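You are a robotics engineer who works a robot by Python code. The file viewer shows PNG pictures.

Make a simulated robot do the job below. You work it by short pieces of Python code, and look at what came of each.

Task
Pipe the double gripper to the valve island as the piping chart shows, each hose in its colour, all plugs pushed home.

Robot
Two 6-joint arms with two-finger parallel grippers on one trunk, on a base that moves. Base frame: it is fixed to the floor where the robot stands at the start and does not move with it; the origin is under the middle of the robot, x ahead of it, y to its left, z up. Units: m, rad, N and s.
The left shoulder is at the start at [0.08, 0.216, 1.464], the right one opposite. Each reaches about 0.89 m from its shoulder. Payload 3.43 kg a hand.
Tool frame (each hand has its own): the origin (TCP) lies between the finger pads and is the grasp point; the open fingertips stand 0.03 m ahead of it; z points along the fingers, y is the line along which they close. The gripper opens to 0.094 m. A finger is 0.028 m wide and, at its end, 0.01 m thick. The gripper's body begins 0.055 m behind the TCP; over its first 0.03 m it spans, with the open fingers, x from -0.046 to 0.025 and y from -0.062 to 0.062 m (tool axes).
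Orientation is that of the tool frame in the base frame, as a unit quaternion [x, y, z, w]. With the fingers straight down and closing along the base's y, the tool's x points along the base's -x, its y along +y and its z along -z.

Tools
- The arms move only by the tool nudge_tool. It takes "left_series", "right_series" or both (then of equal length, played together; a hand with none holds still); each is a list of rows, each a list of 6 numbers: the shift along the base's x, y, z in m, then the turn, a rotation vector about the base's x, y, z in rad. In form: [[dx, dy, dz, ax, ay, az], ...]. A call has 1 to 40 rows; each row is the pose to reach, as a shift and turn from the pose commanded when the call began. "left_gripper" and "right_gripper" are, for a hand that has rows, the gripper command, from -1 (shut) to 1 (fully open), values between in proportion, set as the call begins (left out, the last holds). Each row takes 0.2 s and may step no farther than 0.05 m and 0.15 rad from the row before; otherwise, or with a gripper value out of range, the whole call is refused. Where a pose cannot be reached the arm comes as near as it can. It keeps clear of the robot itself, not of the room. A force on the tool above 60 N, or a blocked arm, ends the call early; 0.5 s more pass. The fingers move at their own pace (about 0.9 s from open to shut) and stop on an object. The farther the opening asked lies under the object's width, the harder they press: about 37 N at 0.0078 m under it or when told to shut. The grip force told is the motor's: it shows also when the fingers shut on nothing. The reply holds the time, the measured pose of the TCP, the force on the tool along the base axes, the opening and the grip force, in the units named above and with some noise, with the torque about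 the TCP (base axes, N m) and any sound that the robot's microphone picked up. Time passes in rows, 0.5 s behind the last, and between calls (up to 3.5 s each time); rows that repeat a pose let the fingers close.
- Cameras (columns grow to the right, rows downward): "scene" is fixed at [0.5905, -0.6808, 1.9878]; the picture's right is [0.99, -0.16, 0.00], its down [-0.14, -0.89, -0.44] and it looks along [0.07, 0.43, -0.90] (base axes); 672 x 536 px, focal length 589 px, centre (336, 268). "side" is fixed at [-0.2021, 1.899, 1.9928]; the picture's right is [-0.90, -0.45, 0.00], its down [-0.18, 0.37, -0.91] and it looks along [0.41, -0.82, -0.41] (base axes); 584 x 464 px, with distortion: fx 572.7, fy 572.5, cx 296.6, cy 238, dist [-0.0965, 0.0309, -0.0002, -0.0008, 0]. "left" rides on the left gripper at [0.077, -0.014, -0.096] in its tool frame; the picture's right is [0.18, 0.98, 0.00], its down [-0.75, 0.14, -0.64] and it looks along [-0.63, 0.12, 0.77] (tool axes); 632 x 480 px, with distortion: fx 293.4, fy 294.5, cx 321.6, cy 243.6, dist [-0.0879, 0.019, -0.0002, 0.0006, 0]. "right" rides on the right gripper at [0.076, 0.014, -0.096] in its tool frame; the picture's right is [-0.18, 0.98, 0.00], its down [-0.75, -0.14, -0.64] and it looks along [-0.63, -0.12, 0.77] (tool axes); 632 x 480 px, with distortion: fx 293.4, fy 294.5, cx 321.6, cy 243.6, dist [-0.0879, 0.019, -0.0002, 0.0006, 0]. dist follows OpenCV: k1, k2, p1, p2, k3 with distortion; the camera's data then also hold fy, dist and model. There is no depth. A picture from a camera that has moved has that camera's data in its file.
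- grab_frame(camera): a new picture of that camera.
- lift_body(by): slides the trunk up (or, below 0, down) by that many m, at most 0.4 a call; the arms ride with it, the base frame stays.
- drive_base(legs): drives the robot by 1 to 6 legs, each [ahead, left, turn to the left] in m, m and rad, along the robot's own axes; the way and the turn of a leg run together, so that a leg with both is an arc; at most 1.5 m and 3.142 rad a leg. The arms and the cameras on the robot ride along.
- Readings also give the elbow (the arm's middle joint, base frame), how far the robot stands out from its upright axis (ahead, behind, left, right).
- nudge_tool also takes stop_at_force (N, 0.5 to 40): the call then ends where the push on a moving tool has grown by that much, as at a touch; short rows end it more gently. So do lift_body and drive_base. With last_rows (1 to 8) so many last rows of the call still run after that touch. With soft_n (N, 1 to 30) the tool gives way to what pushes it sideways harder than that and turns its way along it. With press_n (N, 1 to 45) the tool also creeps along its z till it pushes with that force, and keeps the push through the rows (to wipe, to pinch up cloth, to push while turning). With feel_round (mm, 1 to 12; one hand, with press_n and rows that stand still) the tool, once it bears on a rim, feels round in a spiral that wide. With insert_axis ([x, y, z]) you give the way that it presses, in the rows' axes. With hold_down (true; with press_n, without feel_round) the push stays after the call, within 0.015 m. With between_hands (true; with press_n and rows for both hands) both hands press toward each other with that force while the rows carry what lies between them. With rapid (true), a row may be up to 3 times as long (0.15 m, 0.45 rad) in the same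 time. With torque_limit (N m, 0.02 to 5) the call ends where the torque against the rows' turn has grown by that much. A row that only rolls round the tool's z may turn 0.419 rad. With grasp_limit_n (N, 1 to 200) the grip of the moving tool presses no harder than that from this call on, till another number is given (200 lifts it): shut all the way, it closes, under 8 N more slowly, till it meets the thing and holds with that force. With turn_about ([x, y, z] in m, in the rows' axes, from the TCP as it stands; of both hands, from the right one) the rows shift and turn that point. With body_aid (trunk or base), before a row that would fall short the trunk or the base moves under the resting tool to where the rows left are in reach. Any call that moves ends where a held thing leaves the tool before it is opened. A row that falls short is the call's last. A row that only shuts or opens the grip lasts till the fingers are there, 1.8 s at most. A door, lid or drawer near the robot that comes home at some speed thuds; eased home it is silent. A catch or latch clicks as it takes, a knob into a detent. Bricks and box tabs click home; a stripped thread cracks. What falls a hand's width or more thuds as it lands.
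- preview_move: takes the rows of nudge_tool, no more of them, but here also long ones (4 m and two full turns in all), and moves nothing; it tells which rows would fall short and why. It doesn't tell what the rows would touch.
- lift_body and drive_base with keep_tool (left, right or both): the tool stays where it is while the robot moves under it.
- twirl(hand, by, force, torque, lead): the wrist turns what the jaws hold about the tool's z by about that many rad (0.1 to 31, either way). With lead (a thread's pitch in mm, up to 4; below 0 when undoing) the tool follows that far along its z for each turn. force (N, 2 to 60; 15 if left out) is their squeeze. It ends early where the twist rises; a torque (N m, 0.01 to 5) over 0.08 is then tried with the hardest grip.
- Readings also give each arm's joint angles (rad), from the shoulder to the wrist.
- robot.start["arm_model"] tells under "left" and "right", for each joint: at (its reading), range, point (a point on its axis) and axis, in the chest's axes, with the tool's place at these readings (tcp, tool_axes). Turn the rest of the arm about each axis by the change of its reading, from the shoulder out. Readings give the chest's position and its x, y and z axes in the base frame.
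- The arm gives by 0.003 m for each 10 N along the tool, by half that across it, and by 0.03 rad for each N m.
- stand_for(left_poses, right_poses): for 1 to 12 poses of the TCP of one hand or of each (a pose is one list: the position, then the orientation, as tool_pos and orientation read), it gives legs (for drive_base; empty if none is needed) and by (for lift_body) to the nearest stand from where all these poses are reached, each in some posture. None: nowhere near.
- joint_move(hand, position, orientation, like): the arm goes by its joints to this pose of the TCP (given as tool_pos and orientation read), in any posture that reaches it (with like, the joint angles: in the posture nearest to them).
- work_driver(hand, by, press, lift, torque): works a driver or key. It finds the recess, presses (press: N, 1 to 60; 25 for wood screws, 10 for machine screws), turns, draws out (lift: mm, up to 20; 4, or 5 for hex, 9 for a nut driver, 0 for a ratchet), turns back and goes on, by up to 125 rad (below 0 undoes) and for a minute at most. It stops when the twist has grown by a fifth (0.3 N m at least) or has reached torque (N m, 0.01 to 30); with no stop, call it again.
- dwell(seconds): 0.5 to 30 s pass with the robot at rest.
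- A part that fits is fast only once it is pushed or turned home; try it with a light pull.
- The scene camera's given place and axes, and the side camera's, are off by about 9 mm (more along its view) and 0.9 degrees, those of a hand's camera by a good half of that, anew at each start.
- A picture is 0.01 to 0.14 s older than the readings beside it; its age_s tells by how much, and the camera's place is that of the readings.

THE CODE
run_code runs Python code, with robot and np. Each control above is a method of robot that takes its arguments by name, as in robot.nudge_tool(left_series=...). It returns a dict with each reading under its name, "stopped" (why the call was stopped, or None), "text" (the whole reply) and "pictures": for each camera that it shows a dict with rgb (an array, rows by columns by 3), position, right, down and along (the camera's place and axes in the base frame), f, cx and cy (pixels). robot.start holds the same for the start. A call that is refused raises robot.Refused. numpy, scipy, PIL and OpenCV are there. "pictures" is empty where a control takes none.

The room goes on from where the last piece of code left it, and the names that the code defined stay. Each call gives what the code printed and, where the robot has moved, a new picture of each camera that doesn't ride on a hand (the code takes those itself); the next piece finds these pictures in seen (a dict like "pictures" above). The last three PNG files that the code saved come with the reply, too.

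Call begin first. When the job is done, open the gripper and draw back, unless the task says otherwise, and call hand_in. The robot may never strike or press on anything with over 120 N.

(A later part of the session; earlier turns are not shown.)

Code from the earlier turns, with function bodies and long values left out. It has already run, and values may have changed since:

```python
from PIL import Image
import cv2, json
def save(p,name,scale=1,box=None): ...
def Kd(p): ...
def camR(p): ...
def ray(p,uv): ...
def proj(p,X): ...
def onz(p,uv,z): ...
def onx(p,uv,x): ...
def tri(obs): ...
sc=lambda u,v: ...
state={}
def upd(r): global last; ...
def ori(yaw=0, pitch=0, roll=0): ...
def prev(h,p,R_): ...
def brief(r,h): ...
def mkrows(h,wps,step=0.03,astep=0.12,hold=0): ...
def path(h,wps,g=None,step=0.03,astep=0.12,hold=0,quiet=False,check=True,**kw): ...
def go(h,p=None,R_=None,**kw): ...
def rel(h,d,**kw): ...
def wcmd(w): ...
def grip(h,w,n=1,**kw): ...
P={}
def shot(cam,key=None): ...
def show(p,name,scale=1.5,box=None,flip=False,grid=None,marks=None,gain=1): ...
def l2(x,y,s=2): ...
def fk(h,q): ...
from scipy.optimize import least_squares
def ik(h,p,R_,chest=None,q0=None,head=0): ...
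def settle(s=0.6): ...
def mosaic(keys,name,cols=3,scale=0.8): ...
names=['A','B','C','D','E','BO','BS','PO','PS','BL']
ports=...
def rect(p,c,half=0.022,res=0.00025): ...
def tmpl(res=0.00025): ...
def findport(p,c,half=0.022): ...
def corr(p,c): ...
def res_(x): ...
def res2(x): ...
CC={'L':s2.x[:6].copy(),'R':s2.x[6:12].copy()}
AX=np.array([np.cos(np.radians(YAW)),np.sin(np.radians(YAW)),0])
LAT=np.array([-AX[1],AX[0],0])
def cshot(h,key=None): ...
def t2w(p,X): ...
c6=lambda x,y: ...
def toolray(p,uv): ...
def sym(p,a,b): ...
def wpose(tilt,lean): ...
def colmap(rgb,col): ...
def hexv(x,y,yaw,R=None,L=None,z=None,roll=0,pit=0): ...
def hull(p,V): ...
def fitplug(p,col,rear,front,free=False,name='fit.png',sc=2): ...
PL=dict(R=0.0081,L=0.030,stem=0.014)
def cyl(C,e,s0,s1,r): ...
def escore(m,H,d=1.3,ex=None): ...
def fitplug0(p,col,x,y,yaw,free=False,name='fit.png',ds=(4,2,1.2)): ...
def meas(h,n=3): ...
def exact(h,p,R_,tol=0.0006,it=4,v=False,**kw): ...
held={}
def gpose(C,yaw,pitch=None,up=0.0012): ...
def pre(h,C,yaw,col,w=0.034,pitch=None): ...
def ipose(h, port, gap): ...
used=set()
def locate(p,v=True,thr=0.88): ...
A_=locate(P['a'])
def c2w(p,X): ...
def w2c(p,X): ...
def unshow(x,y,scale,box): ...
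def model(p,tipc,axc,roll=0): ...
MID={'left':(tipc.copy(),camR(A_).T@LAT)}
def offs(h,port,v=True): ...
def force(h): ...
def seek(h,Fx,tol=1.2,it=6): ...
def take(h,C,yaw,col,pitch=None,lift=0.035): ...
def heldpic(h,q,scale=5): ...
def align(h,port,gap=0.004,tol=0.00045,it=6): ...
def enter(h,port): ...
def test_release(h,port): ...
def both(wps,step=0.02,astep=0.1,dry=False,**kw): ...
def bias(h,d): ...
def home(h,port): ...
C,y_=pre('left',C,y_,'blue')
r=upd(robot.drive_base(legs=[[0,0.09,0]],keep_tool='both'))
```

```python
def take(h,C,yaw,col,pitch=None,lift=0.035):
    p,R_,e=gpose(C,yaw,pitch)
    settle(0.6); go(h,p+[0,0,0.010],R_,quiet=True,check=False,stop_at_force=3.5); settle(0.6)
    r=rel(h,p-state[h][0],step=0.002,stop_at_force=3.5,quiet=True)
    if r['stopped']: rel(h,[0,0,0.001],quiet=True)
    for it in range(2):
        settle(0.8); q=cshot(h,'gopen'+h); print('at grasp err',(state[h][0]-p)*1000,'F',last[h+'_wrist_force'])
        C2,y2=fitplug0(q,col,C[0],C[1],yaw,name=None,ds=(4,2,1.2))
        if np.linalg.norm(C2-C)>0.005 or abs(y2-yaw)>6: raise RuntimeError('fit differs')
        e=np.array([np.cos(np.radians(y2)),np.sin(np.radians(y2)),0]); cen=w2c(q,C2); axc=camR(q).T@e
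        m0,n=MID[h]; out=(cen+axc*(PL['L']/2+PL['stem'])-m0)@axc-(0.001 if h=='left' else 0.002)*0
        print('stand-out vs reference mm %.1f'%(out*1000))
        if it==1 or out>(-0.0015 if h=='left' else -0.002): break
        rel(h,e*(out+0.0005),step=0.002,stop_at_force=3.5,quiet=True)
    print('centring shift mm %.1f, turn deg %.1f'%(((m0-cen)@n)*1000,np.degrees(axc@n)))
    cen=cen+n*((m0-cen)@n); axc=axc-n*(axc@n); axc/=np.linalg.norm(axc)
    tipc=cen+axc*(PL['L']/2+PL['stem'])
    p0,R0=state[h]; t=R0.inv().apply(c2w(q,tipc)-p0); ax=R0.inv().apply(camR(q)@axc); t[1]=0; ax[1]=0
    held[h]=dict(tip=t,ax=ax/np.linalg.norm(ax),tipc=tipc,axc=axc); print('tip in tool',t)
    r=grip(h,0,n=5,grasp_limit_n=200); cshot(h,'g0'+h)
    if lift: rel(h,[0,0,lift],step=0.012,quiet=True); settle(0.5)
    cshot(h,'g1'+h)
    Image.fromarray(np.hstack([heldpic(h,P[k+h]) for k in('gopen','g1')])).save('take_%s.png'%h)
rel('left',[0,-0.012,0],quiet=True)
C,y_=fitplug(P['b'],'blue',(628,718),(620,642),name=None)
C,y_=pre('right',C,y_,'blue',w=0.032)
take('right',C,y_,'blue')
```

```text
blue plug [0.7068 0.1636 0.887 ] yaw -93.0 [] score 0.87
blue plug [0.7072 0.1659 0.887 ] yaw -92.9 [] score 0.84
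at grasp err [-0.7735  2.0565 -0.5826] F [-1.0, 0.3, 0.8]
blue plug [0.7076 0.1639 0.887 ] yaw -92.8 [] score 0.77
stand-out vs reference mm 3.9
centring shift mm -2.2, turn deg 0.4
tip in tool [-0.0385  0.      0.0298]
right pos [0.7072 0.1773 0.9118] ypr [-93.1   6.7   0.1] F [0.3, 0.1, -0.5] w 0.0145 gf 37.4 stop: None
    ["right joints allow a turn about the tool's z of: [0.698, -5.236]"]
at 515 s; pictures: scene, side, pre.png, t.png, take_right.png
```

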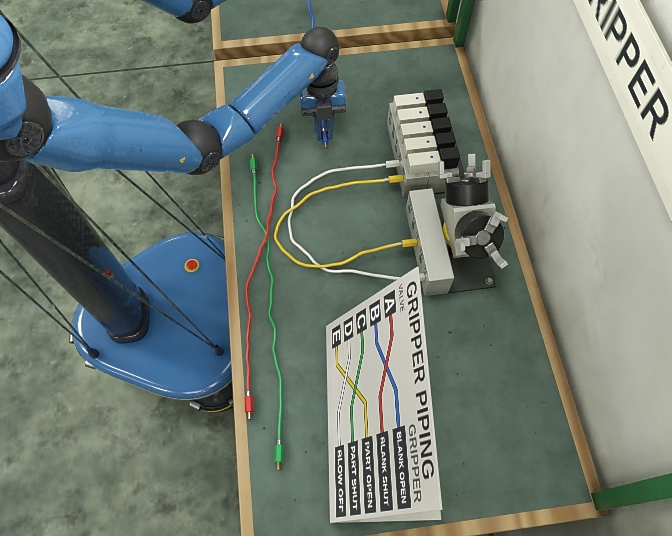

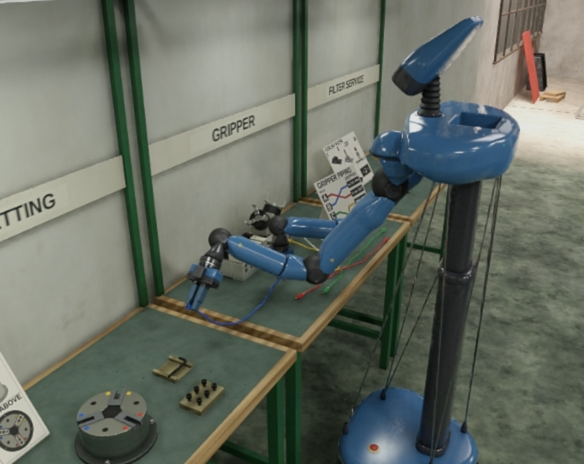

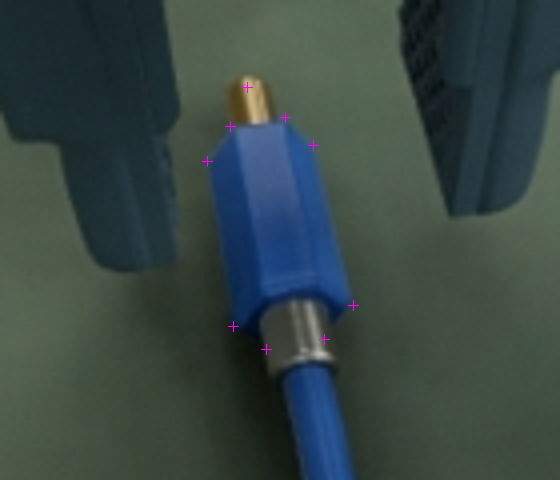

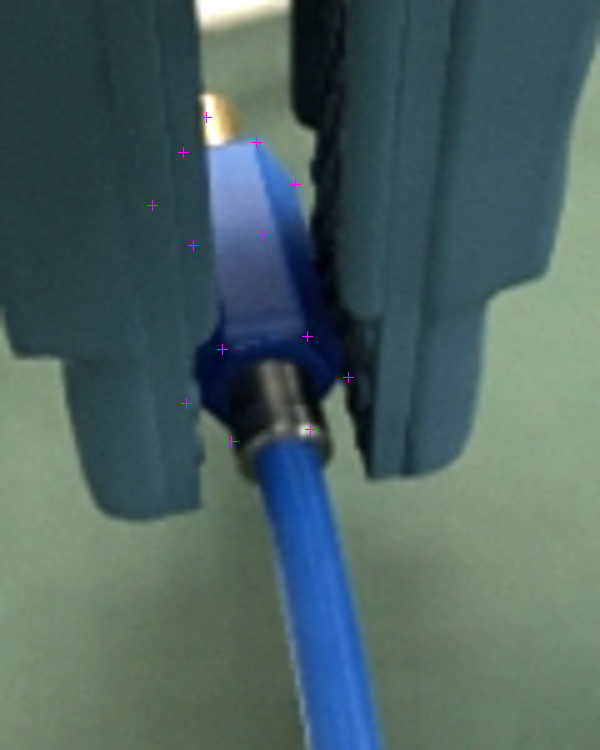

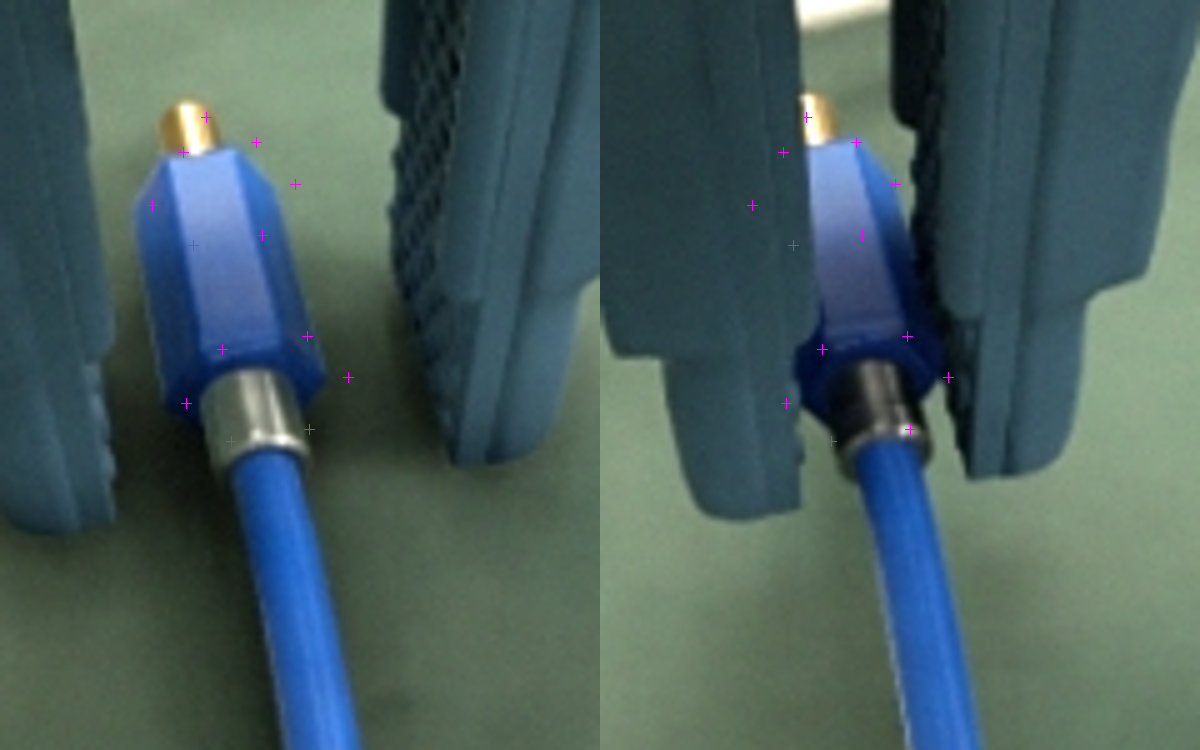

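```python
both([(([0.73,0.67,1.13],ori(75,50)),([0.74,0.18,0.99],ori(-20,15))),(([0.75,0.52,1.23],ori(45,58)),([0.76,0.14,1.22],ori(0,58)))])
r=upd(robot.drive_base(legs=[[0,-0.09,0]])); print(r['stopped'],r['robot x, y, heading'])
both([(([0.74,0.16,1.24],ori(0,62)),([0.74,-0.07,1.24],ori(0,62)))])
both([(([0.71,0.15,1.15],ori(0,47)),([0.70,-0.07,1.15],ori(0,47))),(([0.74,0.15,1.06],ori(0,25)),([0.73,-0.06,1.06],ori(0,25)))],step=0.012)
```

```text
left pos [0.7501 0.5204 1.2315] ypr [45.2 57.9 -0.2] F [-0.1, 0.6, 0.9] w 0.0145 gf 37.3 stop: None
    ["left joints allow a turn about the tool's z of: [3.142, -2.618]", "right joints allow a turn about the tool's z of: [2.443, -3.316]"]
right pos [0.7625 0.14   1.2187] ypr [ 0.  58.3  0. ] F [0.4, -0.2, -0.7] w 0.0145 gf 36.8 stop: None
    ["left joints allow a turn about the tool's z of: [3.142, -2.618]", "right joints allow a turn about the tool's z of: [2.443, -3.316]"]
None [0.1817, -0.0018, -0.0]
left pos [0.7372 0.1611 1.2398] ypr [ 0.  62.  -0.3] F [0.4, -0.7, 0.1] w 0.0145 gf 37.5 stop: None
    ["left joints allow a turn about the tool's z of: [2.967, -2.793]", "right joints allow a turn about the tool's z of: [2.793, -3.142]"]
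right pos [ 0.7397 -0.0696  1.2383] ypr [ 1.  62.3 -1. ] F [0.3, 0.4, -0.5] w 0.0145 gf 36.8 stop: None
    ["left joints allow a turn about the tool's z of: [2.967, -2.793]", "right joints allow a turn about the tool's z of: [2.793, -3.142]"]
left pos [0.7394 0.1501 1.0598] ypr [ 0.2 25.1 -0.1] F [0.8, 0.2, -0.2] w 0.0145 gf 37.1 stop: None
    ["left joints allow a turn about the tool's z of: [3.142, -2.793]", "right joints allow a turn about the tool's z of: [2.618, -3.316]"]
right pos [ 0.7291 -0.0568  1.0628] ypr [-0.2 24.7  0.3] F [0.2, 0.4, -0.5] w 0.0145 gf 37.5 stop: None
    ["left joints allow a turn about the tool's z of: [3.142, -2.793]", "right joints allow a turn about the tool's z of: [2.618, -3.316]"]
at 530 s; pictures: scene, side
```

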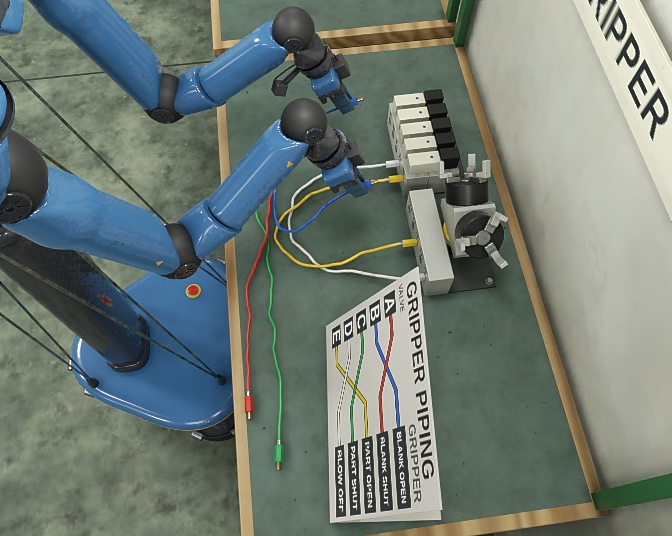

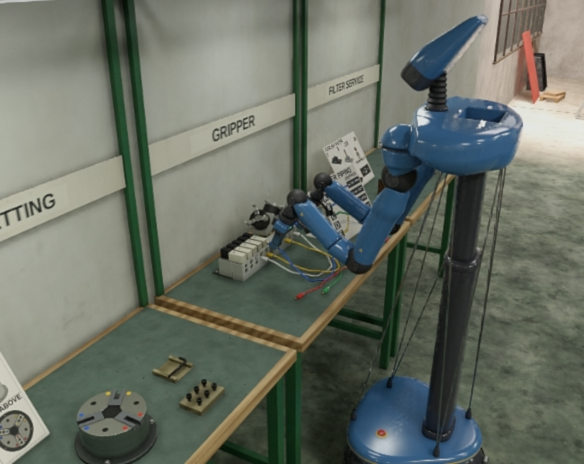

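```python
def rect2(p,c,hw,hh,res=0.00025):
    gy=np.arange(-round(hw/res),round(hw/res)+1)*res; gz=np.arange(-round(hh/res),round(hh/res)+1)*res
    Y,Z=np.meshgrid(-gy,-gz); X=c+np.outer(Y.ravel(),LAT)+np.outer(Z.ravel(),[0,0,1.])
    uv=proj(p,X).reshape(len(gz),len(gy),2).astype(np.float32)
    return cv2.remap(p['rgb'],uv[...,0],uv[...,1],cv2.INTER_CUBIC,borderValue=0)
u0=set(used); used.clear()
REF={k:locate(corr(P[k],CC[k[0]]),False) for k in('L1','L2','LC1','LC2','LC5','LC6','RC1','RC2','RC4','RC5','RC6')}
used.update(u0)
refview=dict(A='L1',B='LC2',C='LC2',D='LC2',E='LC5',BO='RC5',BS='RC1',PO='RC2',PS='RC2',BL='RC5')
LAB={}
for n in names:
    c=ports[n]+[0,0,0.0215]+AX*0.0003; hw=0.010 if len(n)==1 else 0.0175
    LAB[n]=(c,hw,0.011,rect2(REF[refview[n]],c,hw,0.011))
Image.fromarray(np.hstack([LAB[n][3] for n in names])).save('lab.png')
def findlab(p,n,mar=0.005):
    c,hw,hh,T=LAB[n]; uv=proj(p,c)[0]
    if not(5<uv[0]<627 and 5<uv[1]<475) or (c-p['position'])@p['along']<0.03: return None,0
    im=rect2(p,c,hw+mar,hh+mar); g=lambda a:np.log(a.astype(np.float32).mean(2)+25)
    m=cv2.matchTemplate(g(im),g(T),cv2.TM_CCOEFF_NORMED); _,s_,_,(x,y)=cv2.minMaxLoc(m)
    if not(0<x<m.shape[1]-1 and 0<y<m.shape[0]-1): return None,0
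    sub=lambda a,b,c:0.5*(a-c)/(a-2*b+c); k=round(mar/0.00025)
    dy=-(x+sub(*m[y,x-1:x+2])-k)*0.00025; dz=-(y+sub(*m[y-1:y+2,x])-k)*0.00025
    return proj(p,c+dy*LAT+[0,0,dz])[0],s_
for k,q in list(REF.items())+[('A_',A_)]:
    out=[]
    for n in names:
        uv,s_=findlab(q,n)
        if s_>0.85: out.append('%s %.2f %s'%(n,s_,np.round(uv-proj(q,LAB[n][0])[0],2)))
    print(k,'; '.join(out))
```

```text
L1 A 1.00 [-0.  0.]; B 0.97 [0.   0.04]; C 0.97 [-0.03  0.11]; D 0.97 [0.02 0.07]; BO 0.95 [-0.1   0.05]; BS 0.95 [-0.15  0.14]
L2 B 0.97 [-0.01  0.13]; C 0.98 [-0.09  0.11]; D 0.93 [-0.01  0.11]; BO 0.95 [-0.26 -0.03]
LC1 A 0.99 [0.21 0.05]; B 0.98 [0.02 0.06]; C 0.98 [-0.08  0.08]; D 0.98 [-0.09  0.05]; BO 0.86 [-0.1   0.01]
LC2 B 1.00 [0. 0.]; C 1.00 [0. 0.]; D 1.00 [-0.  0.]
LC5 A 0.99 [ 0.2  -0.02]; D 0.98 [0.14 0.01]; E 1.00 [0. 0.]
LC6 C 0.98 [ 0.08 -0.07]; D 0.98 [ 0.11 -0.04]; BO 0.96 [ 0.03 -0.05]; BS 0.95 [-0.    0.03]; PO 0.92 [-0.11  0.05]
RC1 D 0.97 [ 0.03 -0.07]; E 0.97 [-0.03 -0.  ]; BS 1.00 [0. 0.]; PO 0.97 [-0.04  0.03]
RC2 PO 1.00 [0. 0.]; PS 1.00 [0. 0.]
RC4 A 0.97 [-0.07 -0.07]; B 0.96 [-0.02 -0.05]; C 0.97 [ 0.06 -0.04]; BO 0.95 [ 0.04 -0.09]; BS 0.97 [ 0.   -0.02]; PO 0.96 [-0.03  0.01]
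RC5 B 0.98 [0.06 0.  ]; C 0.95 [ 0.14 -0.01]; E 0.98 [-0.01  0.05]; BO 1.00 [0. 0.]; BL 1.00 [-0.  0.]
RC6 B 0.97 [-0.02 -0.01]; C 0.96 [0.03 0.01]; D 0.97 [-0.01  0.02]; E 0.98 [-0.06  0.07]; BS 0.97 [-0.05  0.12]; PO 0.93 [-0.04  0.18]
A_ A 0.99 [ 0.1  -0.09]; B 0.98 [ 0.1  -0.04]; BO 0.95 [-0.17 -0.08]
at 530 s; pictures: lab.png
```

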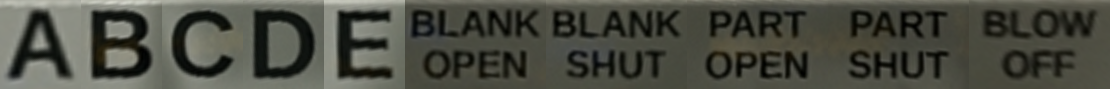

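```python
def locate(p,v=True,thr=0.88):
    q=p
    for half,mar in((0.017,0.006),(0.0135,0.003)):
        o=[]
        for n in names:
            if n not in used:
                uv,s_=findport(q,ports[n],half)
                if s_>thr: o.append((n,ports[n],uv,0.1))
            uv,s_=findlab(q,n,mar)
            if s_>0.91: o.append((n.lower(),LAB[n][0],uv,0.18))
        if not o: print('NOTHING SEEN'); return p
        X=np.array([x[1] for x in o]);U=np.array([x[2] for x in o]);W=np.array([[x[3]] for x in o])
        f=lambda c:np.r_[((proj(corr(p,c),X)-U)/W).ravel(),c[:3]/0.0009,c[3:]/0.0015]
        s_=least_squares(f,np.zeros(6),x_scale=0.001,loss='soft_l1',f_scale=2); q=corr(p,s_.x)
    if v: print('located by',[x[0] for x in o],'shift mm',(q['position']-p['position'])*1000,'res px %.2f'%np.abs(proj(q,X)-U).max())
    return q
def align(h,port,gap=0.004,tol=0.00045,it=6,dz=0.0004):
    for i in range(it):
        o=offs(h,port,i==0)-[0,0,dz]
        if max(abs(o[1]),abs(o[2]))<tol and abs(o[0]+gap)<0.002: return o
        k=lambda v:v-np.sign(v)*min(abs(v)*0.5,0.0004)
        rel(h,-k(o[0]+gap)*AX-k(o[1])*LAT-[0,0,k(o[2])],step=0.004,stop_at_force=4,quiet=True)
    return offs(h,port,False)
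def enter(h,port):
    for dz in(0.0004,0.0014,-0.0008):
        o=align(h,port,dz=dz)
        r=rel(h,AX*(0.005-o[0]),step=0.001,stop_at_force=7,quiet=True); o=offs(h,port,False)
        if o[0]>0.0022: break
        rel(h,-AX*0.006,step=0.002,quiet=True)
    return o
bias('right',0.0009)
pl,Rl=ipose('left','B',0.014); pr,Rr=ipose('right','BO',0.03)
both([((pl+[-0.015,0,0.03],Rl),(pr+[-0.01,0,0.03],Rr)),((pl,Rl),(pr,Rr))],step=0.01)
o=offs('left','B'); show(P['loc'],'a.png',1.5,flip=True,gain=1.2,marks=proj(P['loc'],[ports['B']]))
o=enter('left','B')
if o[0]>0.0022 and home('left','B'): test_release('left','B')
```

```text
left pos [0.812  0.1483 0.947 ] ypr [-2.2  6.8  0.1] F [0.2, -0.1, 0.0] w 0.0145 gf 37.1 stop: None
    ["left joints allow a turn about the tool's z of: [2.967, -2.793]", "right joints allow a turn about the tool's z of: [2.618, -3.316]"]
right pos [ 0.7834 -0.0533  0.944 ] ypr [-1.8  6.7 -0. ] F [1.3, -0.4, -0.1] w 0.0145 gf 37.0 stop: None
    ["left joints allow a turn about the tool's z of: [2.967, -2.793]", "right joints allow a turn about the tool's z of: [2.618, -3.316]"]
located by ['C', 'd', 'e'] shift mm [1.5494 0.1946 1.1514] res px 0.27
  tip: along -9.3 lat 1.2 z 0.4 mm axis yaw -0.2 pitch -0.1 F [1.0, -0.7, 0.0]
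located by ['C', 'd', 'e'] shift mm [1.4599 0.1186 1.1767] res px 0.25
  tip: along -9.3 lat 1.2 z 0.4 mm axis yaw -0.2 pitch -0.1 F [-0.3, -0.4, -0.3]
  tip: along -4.0 lat 0.2 z 0.5 mm axis yaw -0.2 pitch -0.1 F [-0.1, -0.3, -0.6]
  tip: along 3.6 lat -0.1 z 0.6 mm axis yaw -0.0 pitch -0.2 F [-4.2, 2.2, 0.6]
  tip: along 6.8 lat 0.1 z 0.8 mm axis yaw -0.2 pitch -0.3 F [-4.4, 0.0, -0.1]
  tip: along 7.3 lat 0.1 z 0.7 mm axis yaw -0.2 pitch -0.4 F [-6.0, 1.2, 0.6]
  tip: along 8.5 lat 0.1 z 0.8 mm axis yaw -0.2 pitch -0.6 F [-10.7, 1.9, 2.3]
   ['heard: snap']
  tip: along 12.0 lat 0.5 z 1.1 mm axis yaw -0.3 pitch -0.4 F [-9.5, -1.4, 2.3]
snap True
  F [ 2.6 -1.5 -0.7]
  tip: along 12.0 lat 0.5 z 1.0 mm axis yaw -0.3 pitch 0.2 F [3.9, -1.2, 1.1]
  F [-0.4 -2.2 -0.2]
left pos [0.8334 0.1489 0.9468] ypr [-2.5  6.5  0.1] F [0.1, -0.3, -0.2] w 0.0215 gf 0.1 stop: None
    ["left joints allow a turn about the tool's z of: [2.967, -2.793]"]
at 559 s; pictures: scene, side, a.png, t.png, home_left.png
```

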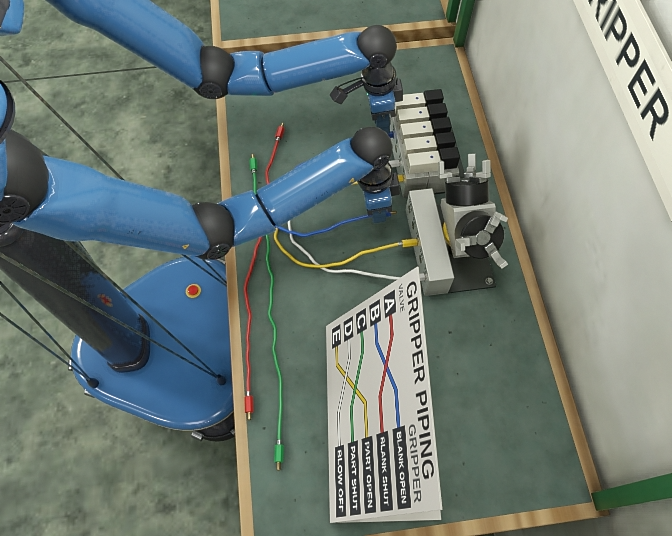

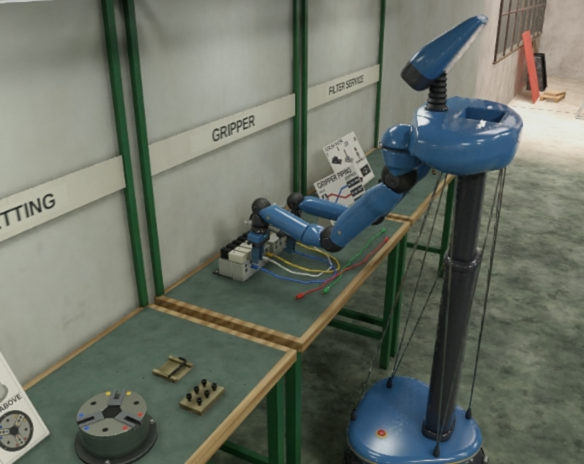

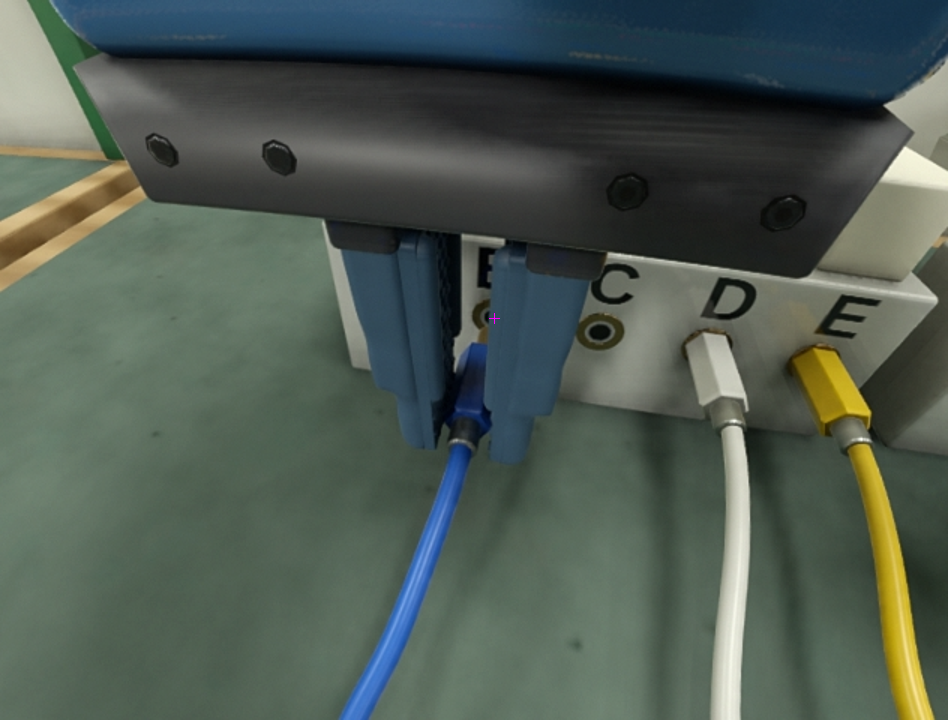

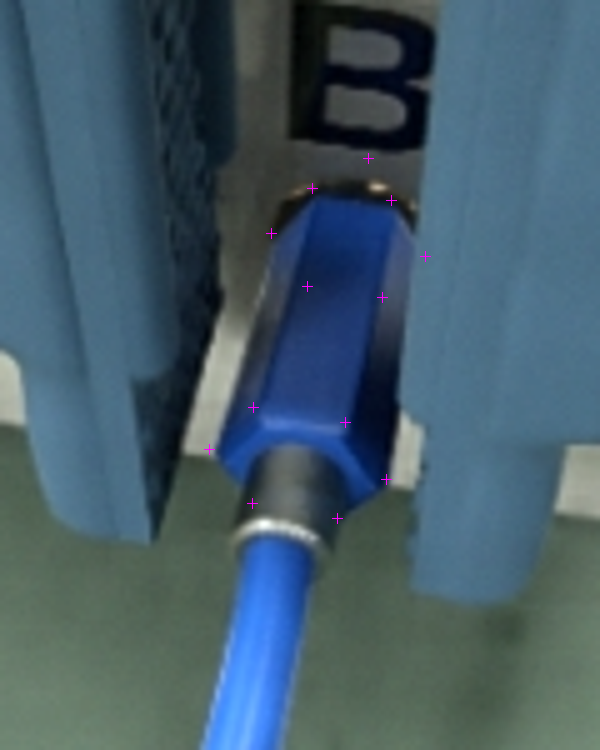

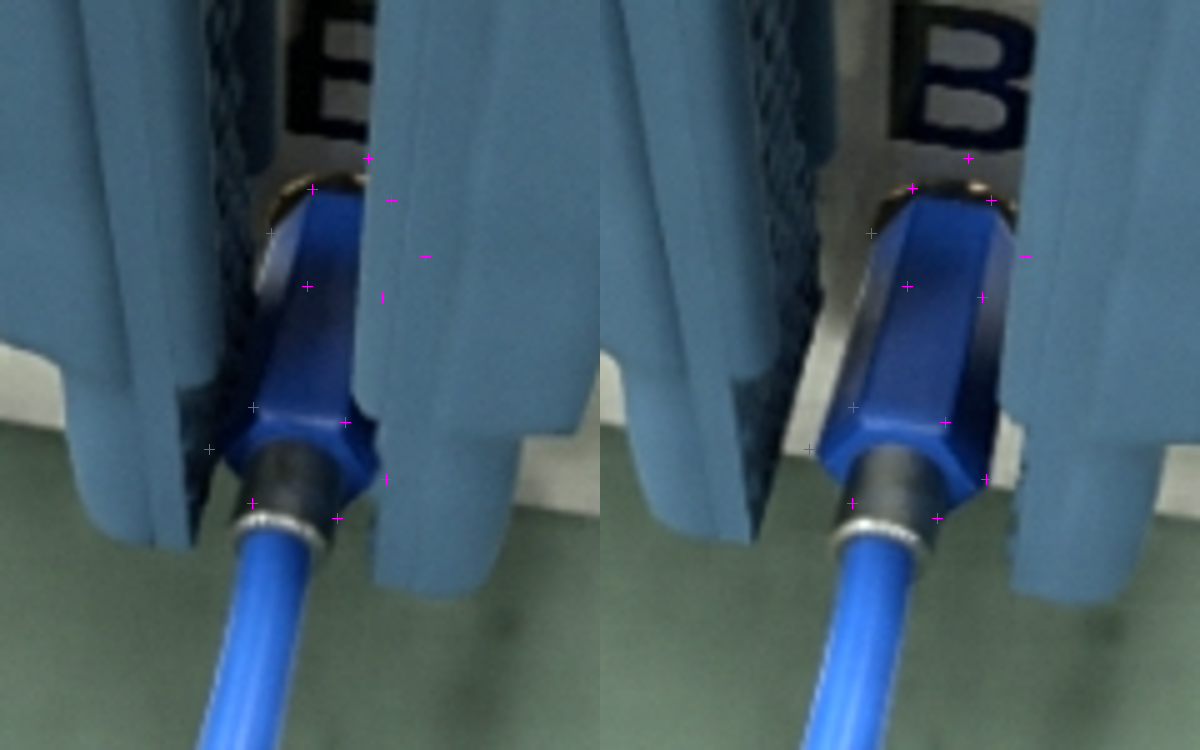

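```python
used.discard('X')
def bottom(h,port,Fmax=15):
    for i in range(6):
        F=force(h); f=-F@AX
        if f>Fmax-1: break
        r=rel(h,AX*min(0.004,(Fmax-f)*0.0006+0.0005),step=0.001,stop_at_force=10,quiet=True)
        if 'heard' in r['text']: print('  ',[l for l in r['text'].split('\n') if 'heard' in l])
        o=offs(h,port,False)
rel('left',[0.002,0,-0.02],step=0.005,stop_at_force=3,quiet=True); o=offs('left','B')
rel('left',(0.0115-o[0])*AX-o[1]*LAT+[0,0,0.0007-o[2]],step=0.002,stop_at_force=3,quiet=True); o=offs('left','B')
grip('left',0,n=5); o=offs('left','B'); p0=heldpic('left',P['loc'])
bottom('left','B'); p1=heldpic('left',P['loc'])
Image.fromarray(np.hstack([p0,p1])).save('a.png')
```

```text
located by ['b', 'd', 'e'] shift mm [ 0.4417 -1.0667  0.1691] res px 0.13
  tip: along 12.5 lat -0.3 z 16.6 mm axis yaw -0.5 pitch -0.2 F [0.3, 0.8, 0.6]
located by ['d', 'e'] shift mm [-0.5225  0.0836  0.1392] res px 0.09
  tip: along 9.1 lat 1.0 z -0.4 mm axis yaw -0.4 pitch -0.2 F [0.0, -0.7, -0.6]
left pos [0.831  0.1487 0.9453] ypr [-2.5  6.5  0.1] F [-0.8, 0.6, -0.6] w 0.0146 gf 37.1 stop: None
    ["left joints allow a turn about the tool's z of: [2.967, -2.793]"]
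located by ['c', 'd', 'e'] shift mm [ 0.6687 -0.2256 -0.0358] res px 0.18
  tip: along 9.7 lat 0.5 z -0.3 mm axis yaw -0.4 pitch -0.3 F [0.2, -0.6, -1.1]
  tip: along 10.1 lat 0.4 z -0.3 mm axis yaw -0.4 pitch -0.6 F [-8.8, -0.6, 1.1]
  tip: along 10.0 lat 0.6 z -0.1 mm axis yaw -0.3 pitch -0.9 F [-15.9, 1.2, 3.5]
at 573 s; pictures: scene, side, t.png, a.png
```

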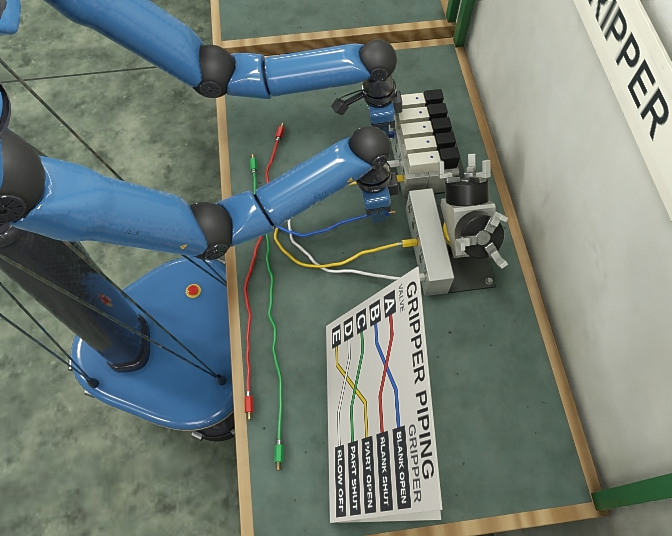

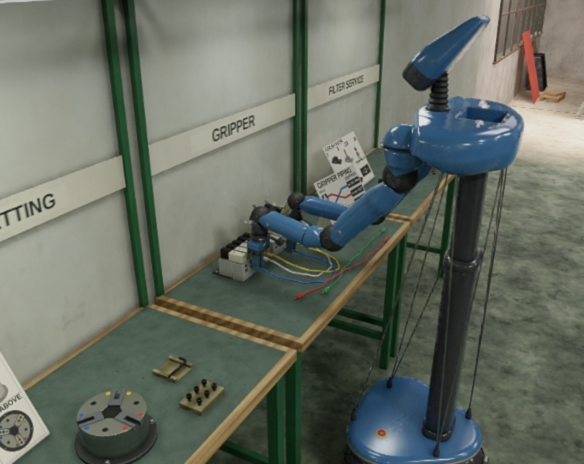

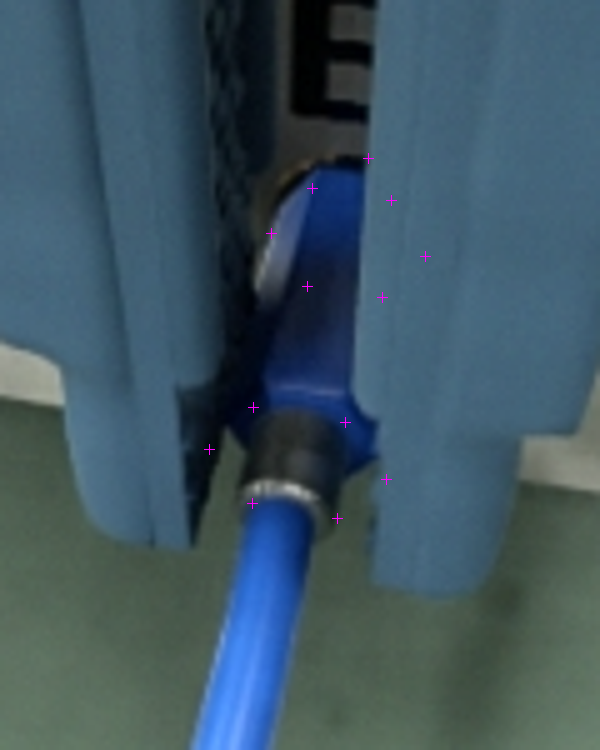

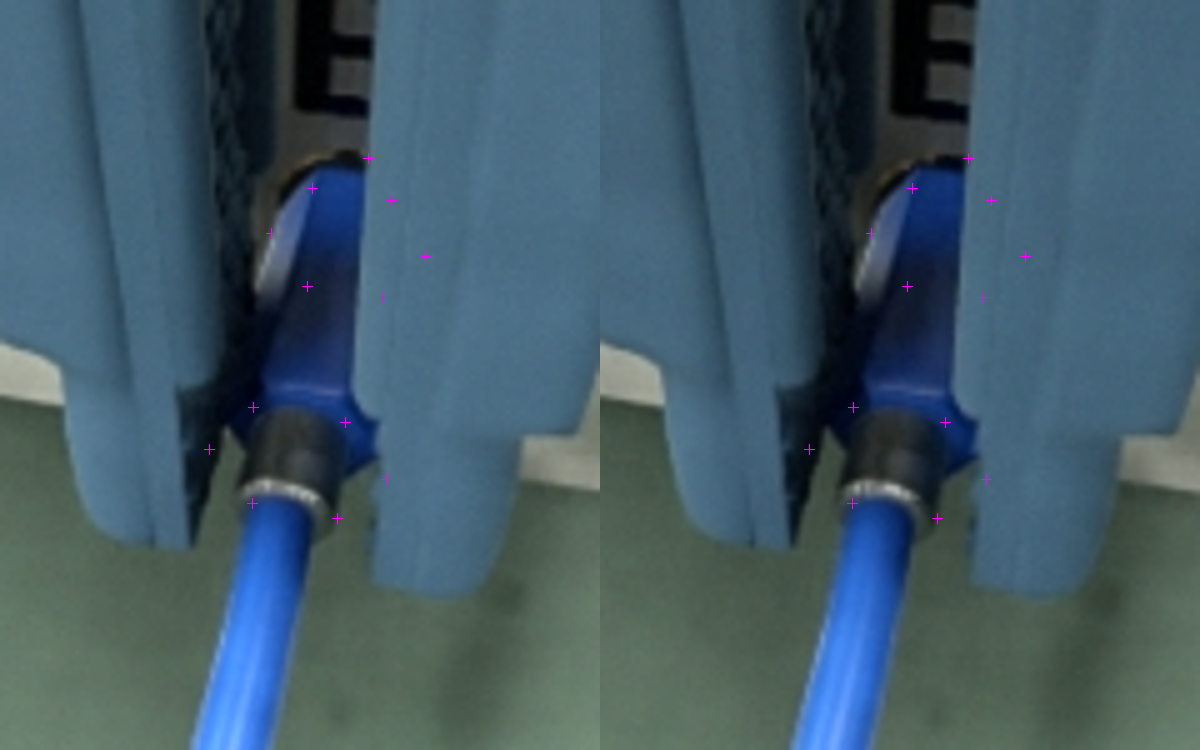

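```python
def test_release(h,port):
    ref=offs(h,port,False)[0]
    seek(h,3.5); o=offs(h,port,False); pic0=heldpic(h,P['loc'])
    if o[0]<ref-0.001: print('NOT HOME'); return False
    seek(h,0.0,0.9); grip(h,0.022,n=3); settle(0.5); q=cshot(h)
    Image.fromarray(np.hstack([pic0,heldpic(h,q)])).save('home_%s.png'%h)
    rel(h,[-0.004,0,0.035],step=0.007,stop_at_force=5,quiet=True); used.add(port); return True
def plug(h,port):
    o=enter(h,port)
    if o[0]<0.0022: print('DID NOT ENTER'); return False
    if not home(h,port): print('NO SNAP'); return False
    bottom(h,port); return test_release(h,port)
if test_release('left','B'):
    path('left',[([0.80,0.16,1.0],ori(0,10)),([0.74,0.30,1.0],ori(45,12))],quiet=True)
    o=offs('right','BO'); show(P['loc'],'a.png',1.5,flip=True,gain=1.6,marks=proj(P['loc'],[ports['BO']]))
    print(plug('right','BO'))
```

```text
tip: along 10.0 lat 0.5 z -0.1 mm axis yaw -0.3 pitch -0.9 F [-16.9, 0.1, 3.3]
  F [ 2.5 -3.6 -0.1]
  tip: along 10.2 lat 0.3 z -0.3 mm axis yaw -0.6 pitch 0.0 F [2.2, -4.2, 0.2]
  F [ 0.3 -0.7  2.8]
left pos [0.8291 0.149  0.9462] ypr [-2.1  6.5  0.1] F [0.7, -0.5, 0.5] w 0.0217 gf 0.2 stop: None
    ["left joints allow a turn about the tool's z of: [2.967, -2.793]"]
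located by ['C', 'd', 'PS', 'bl'] shift mm [-0.0139  0.0709 -0.3701] res px 0.07
  tip: along -28.8 lat -2.4 z -2.2 mm axis yaw 0.0 pitch 0.2 F [0.3, 0.2, 0.2]
located by ['C', 'd', 'PS', 'bl'] shift mm [ 0.0274  0.026  -0.4387] res px 0.08
  tip: along -28.9 lat -2.4 z -2.2 mm axis yaw 0.0 pitch 0.2 F [-0.1, -0.9, -0.6]
  tip: along -4.0 lat 0.7 z 1.1 mm axis yaw -0.1 pitch 0.2 F [0.7, -0.3, 0.9]
  tip: along -3.8 lat 0.7 z 0.7 mm axis yaw -0.1 pitch 0.2 F [-0.4, -0.7, -0.7]
  tip: along -3.8 lat -0.3 z 0.2 mm axis yaw -0.0 pitch 0.1 F [-0.6, -0.7, 0.4]
  tip: along 3.1 lat -0.0 z -0.1 mm axis yaw 0.0 pitch -0.2 F [-3.9, 0.2, -1.8]
  tip: along 6.0 lat -0.1 z -0.1 mm axis yaw 0.0 pitch 0.1 F [-3.3, 0.7, 1.6]
  tip: along 7.5 lat -0.0 z -0.1 mm axis yaw -0.0 pitch -0.2 F [-7.5, 0.8, 0.4]
  tip: along 9.0 lat 0.0 z -0.2 mm axis yaw -0.1 pitch -0.2 F [-11.7, -1.7, 3.4]
   ['heard: snap']
  tip: along 12.5 lat -0.0 z -0.2 mm axis yaw 0.0 pitch -0.3 F [-9.4, 2.4, 0.5]
snap True
  tip: along 13.2 lat -0.0 z -0.2 mm axis yaw 0.0 pitch -0.4 F [-15.9, 1.7, 3.2]
  tip: along 13.2 lat -0.0 z -0.2 mm axis yaw 0.0 pitch -0.5 F [-15.4, 1.4, 2.8]
  F [ 2.3  1.4 -0.2]
  tip: along 13.1 lat -0.0 z -0.1 mm axis yaw 0.0 pitch 0.4 F [3.0, 0.7, -0.3]
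  F [0.6 1.9 1.7]
right pos [ 0.8256 -0.0525  0.9459] ypr [-2.   6.8  0. ] F [1.2, -0.5, -0.5] w 0.0215 gf 0.0 stop: None
    ["right joints allow a turn about the tool's z of: [2.618, -3.316]"]
True
at 627 s; pictures: scene, side, a.png, t.png, home_right.png
```

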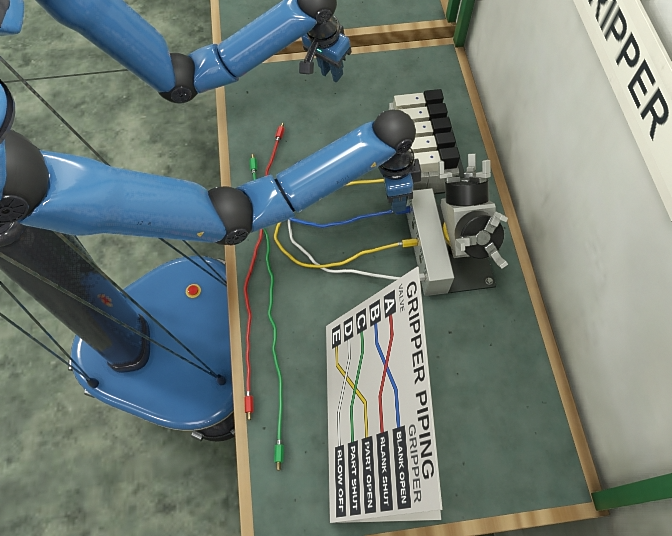

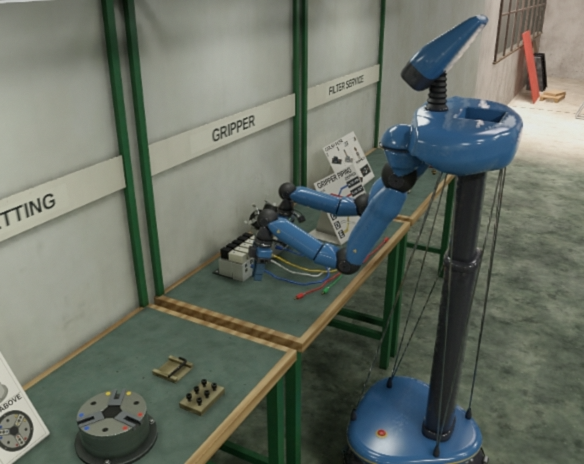

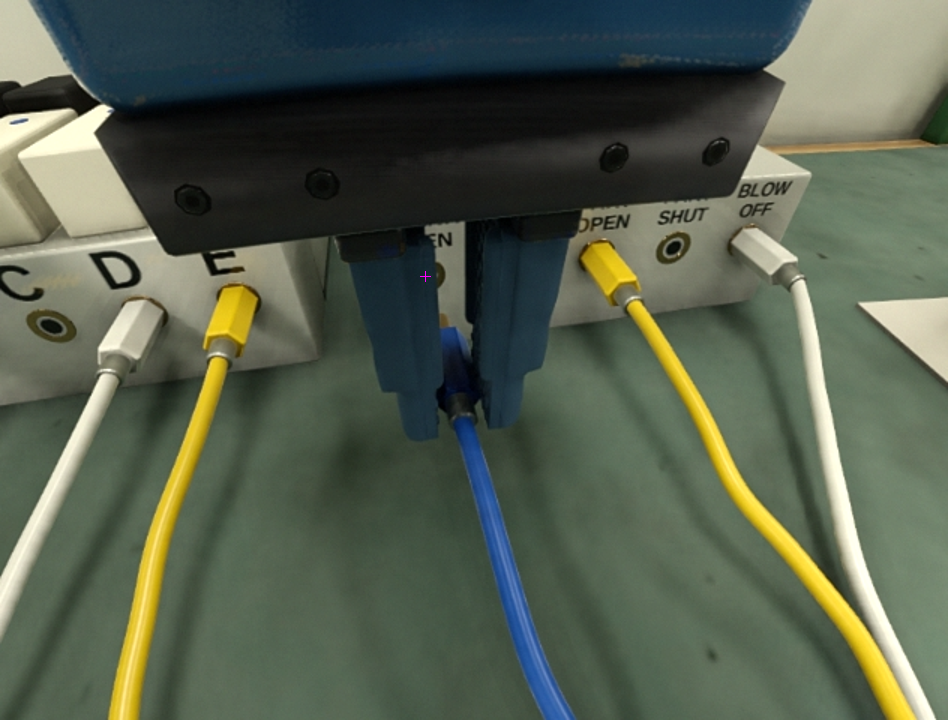

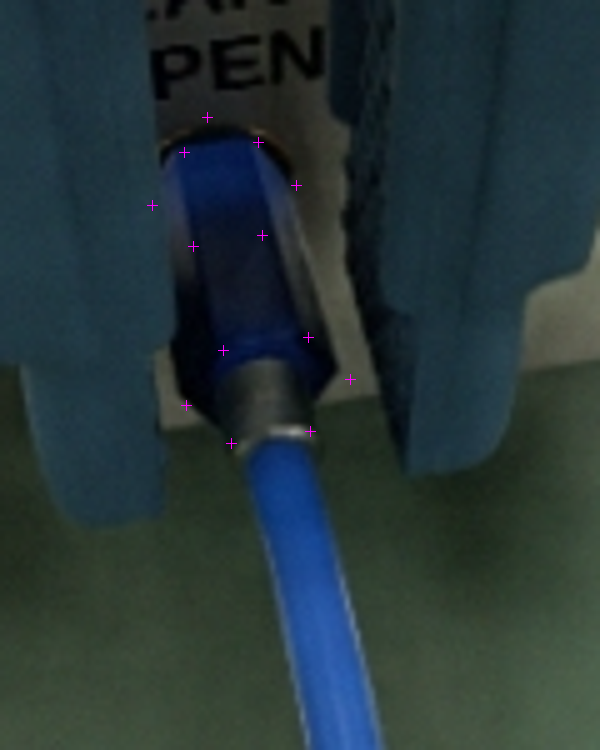

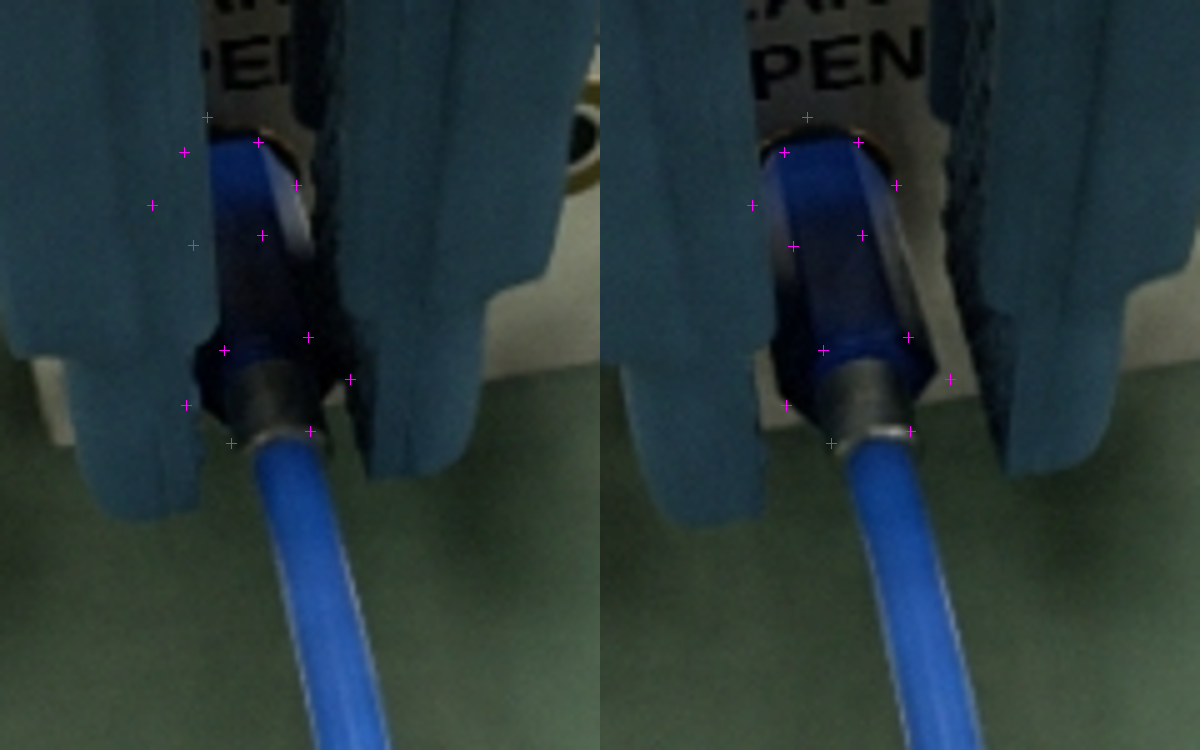

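```python
p,R_=ipose('right','BL',-0.0135)
path('right',[([0.812,-0.08,0.99],R_),(p+[-0.004,0,0.04],R_)],step=0.015,g=wcmd(0.026),quiet=True)
o=offs('right','BL')
rel('right',(0.0135-o[0])*AX-o[1]*LAT+[0,0,0.014-o[2]],step=0.004,stop_at_force=3,quiet=True); o=offs('right','BL')
rel('right',(0.0135-o[0])*AX-o[1]*LAT+[0,0,-0.0005-o[2]],step=0.002,stop_at_force=3,quiet=True); o=offs('right','BL')
grip('right',0,n=5); o=offs('right','BL'); p0=heldpic('right',P['loc'])
bottom('right','BL'); p1=heldpic('right',P['loc']); Image.fromarray(np.hstack([p0,p1])).save('a.png')
print(test_release('right','BL'))
path('right',[([0.79,-0.19,1.01],ori(0,10)),([0.66,-0.17,1.03],ori(0,15))],quiet=True)
```

```text
located by ['BS', 'bs', 'po', 'PS'] shift mm [-0.0606  1.3357 -0.1839] res px 0.10
  tip: along 9.1 lat 0.5 z 38.0 mm axis yaw -0.1 pitch 0.3 F [-0.4, 0.4, 0.4]
located by ['BS', 'bs', 'po'] shift mm [ 0.9293  0.6694 -0.7755] res px 0.12
  tip: along 14.7 lat 0.1 z 16.4 mm axis yaw -0.1 pitch 0.3 F [-0.5, -0.3, 0.4]
located by ['BS', 'bs', 'po'] shift mm [ 0.0586 -0.1415 -0.9024] res px 0.12
  tip: along 13.5 lat -0.3 z -1.6 mm axis yaw -0.0 pitch 0.3 F [-0.6, 0.3, 0.5]
right pos [ 0.82   -0.2128  0.9456] ypr [-2.5  7.   0. ] F [0.1, 0.0, -0.3] w 0.0147 gf 36.7 stop: None
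    ["right joints allow a turn about the tool's z of: [2.967, -2.967]"]
located by ['BS', 'bs', 'po', 'PS'] shift mm [-0.2434  0.6112 -0.7897] res px 0.17
  tip: along 13.8 lat -0.4 z -2.3 mm axis yaw -0.6 pitch 0.2 F [0.3, 0.0, 0.9]
  tip: along 13.8 lat -0.4 z -2.4 mm axis yaw -0.5 pitch -0.2 F [-5.9, 1.2, 0.0]
  tip: along 13.8 lat -0.3 z -2.4 mm axis yaw -0.5 pitch -0.6 F [-13.7, -0.1, 0.6]
  tip: along 13.8 lat -0.3 z -2.4 mm axis yaw -0.4 pitch -0.8 F [-16.7, 2.3, 0.8]
  tip: along 13.8 lat -0.2 z -2.5 mm axis yaw -0.4 pitch -0.8 F [-16.5, 0.7, 0.7]
  F [4.4 0.  0.4]
  tip: along 13.8 lat -0.2 z -2.3 mm axis yaw -0.4 pitch 0.2 F [3.9, 0.9, -1.0]
  F [ 0.7 -0.9 -0.2]
right pos [ 0.8189 -0.2111  0.9475] ypr [-2.4  6.5  0.1] F [0.2, 0.7, 0.4] w 0.0216 gf 0.0 stop: None
    ["right joints allow a turn about the tool's z of: [2.967, -2.967]"]
True
at 663 s; pictures: scene, side, a.png, t.png, home_right.png
```

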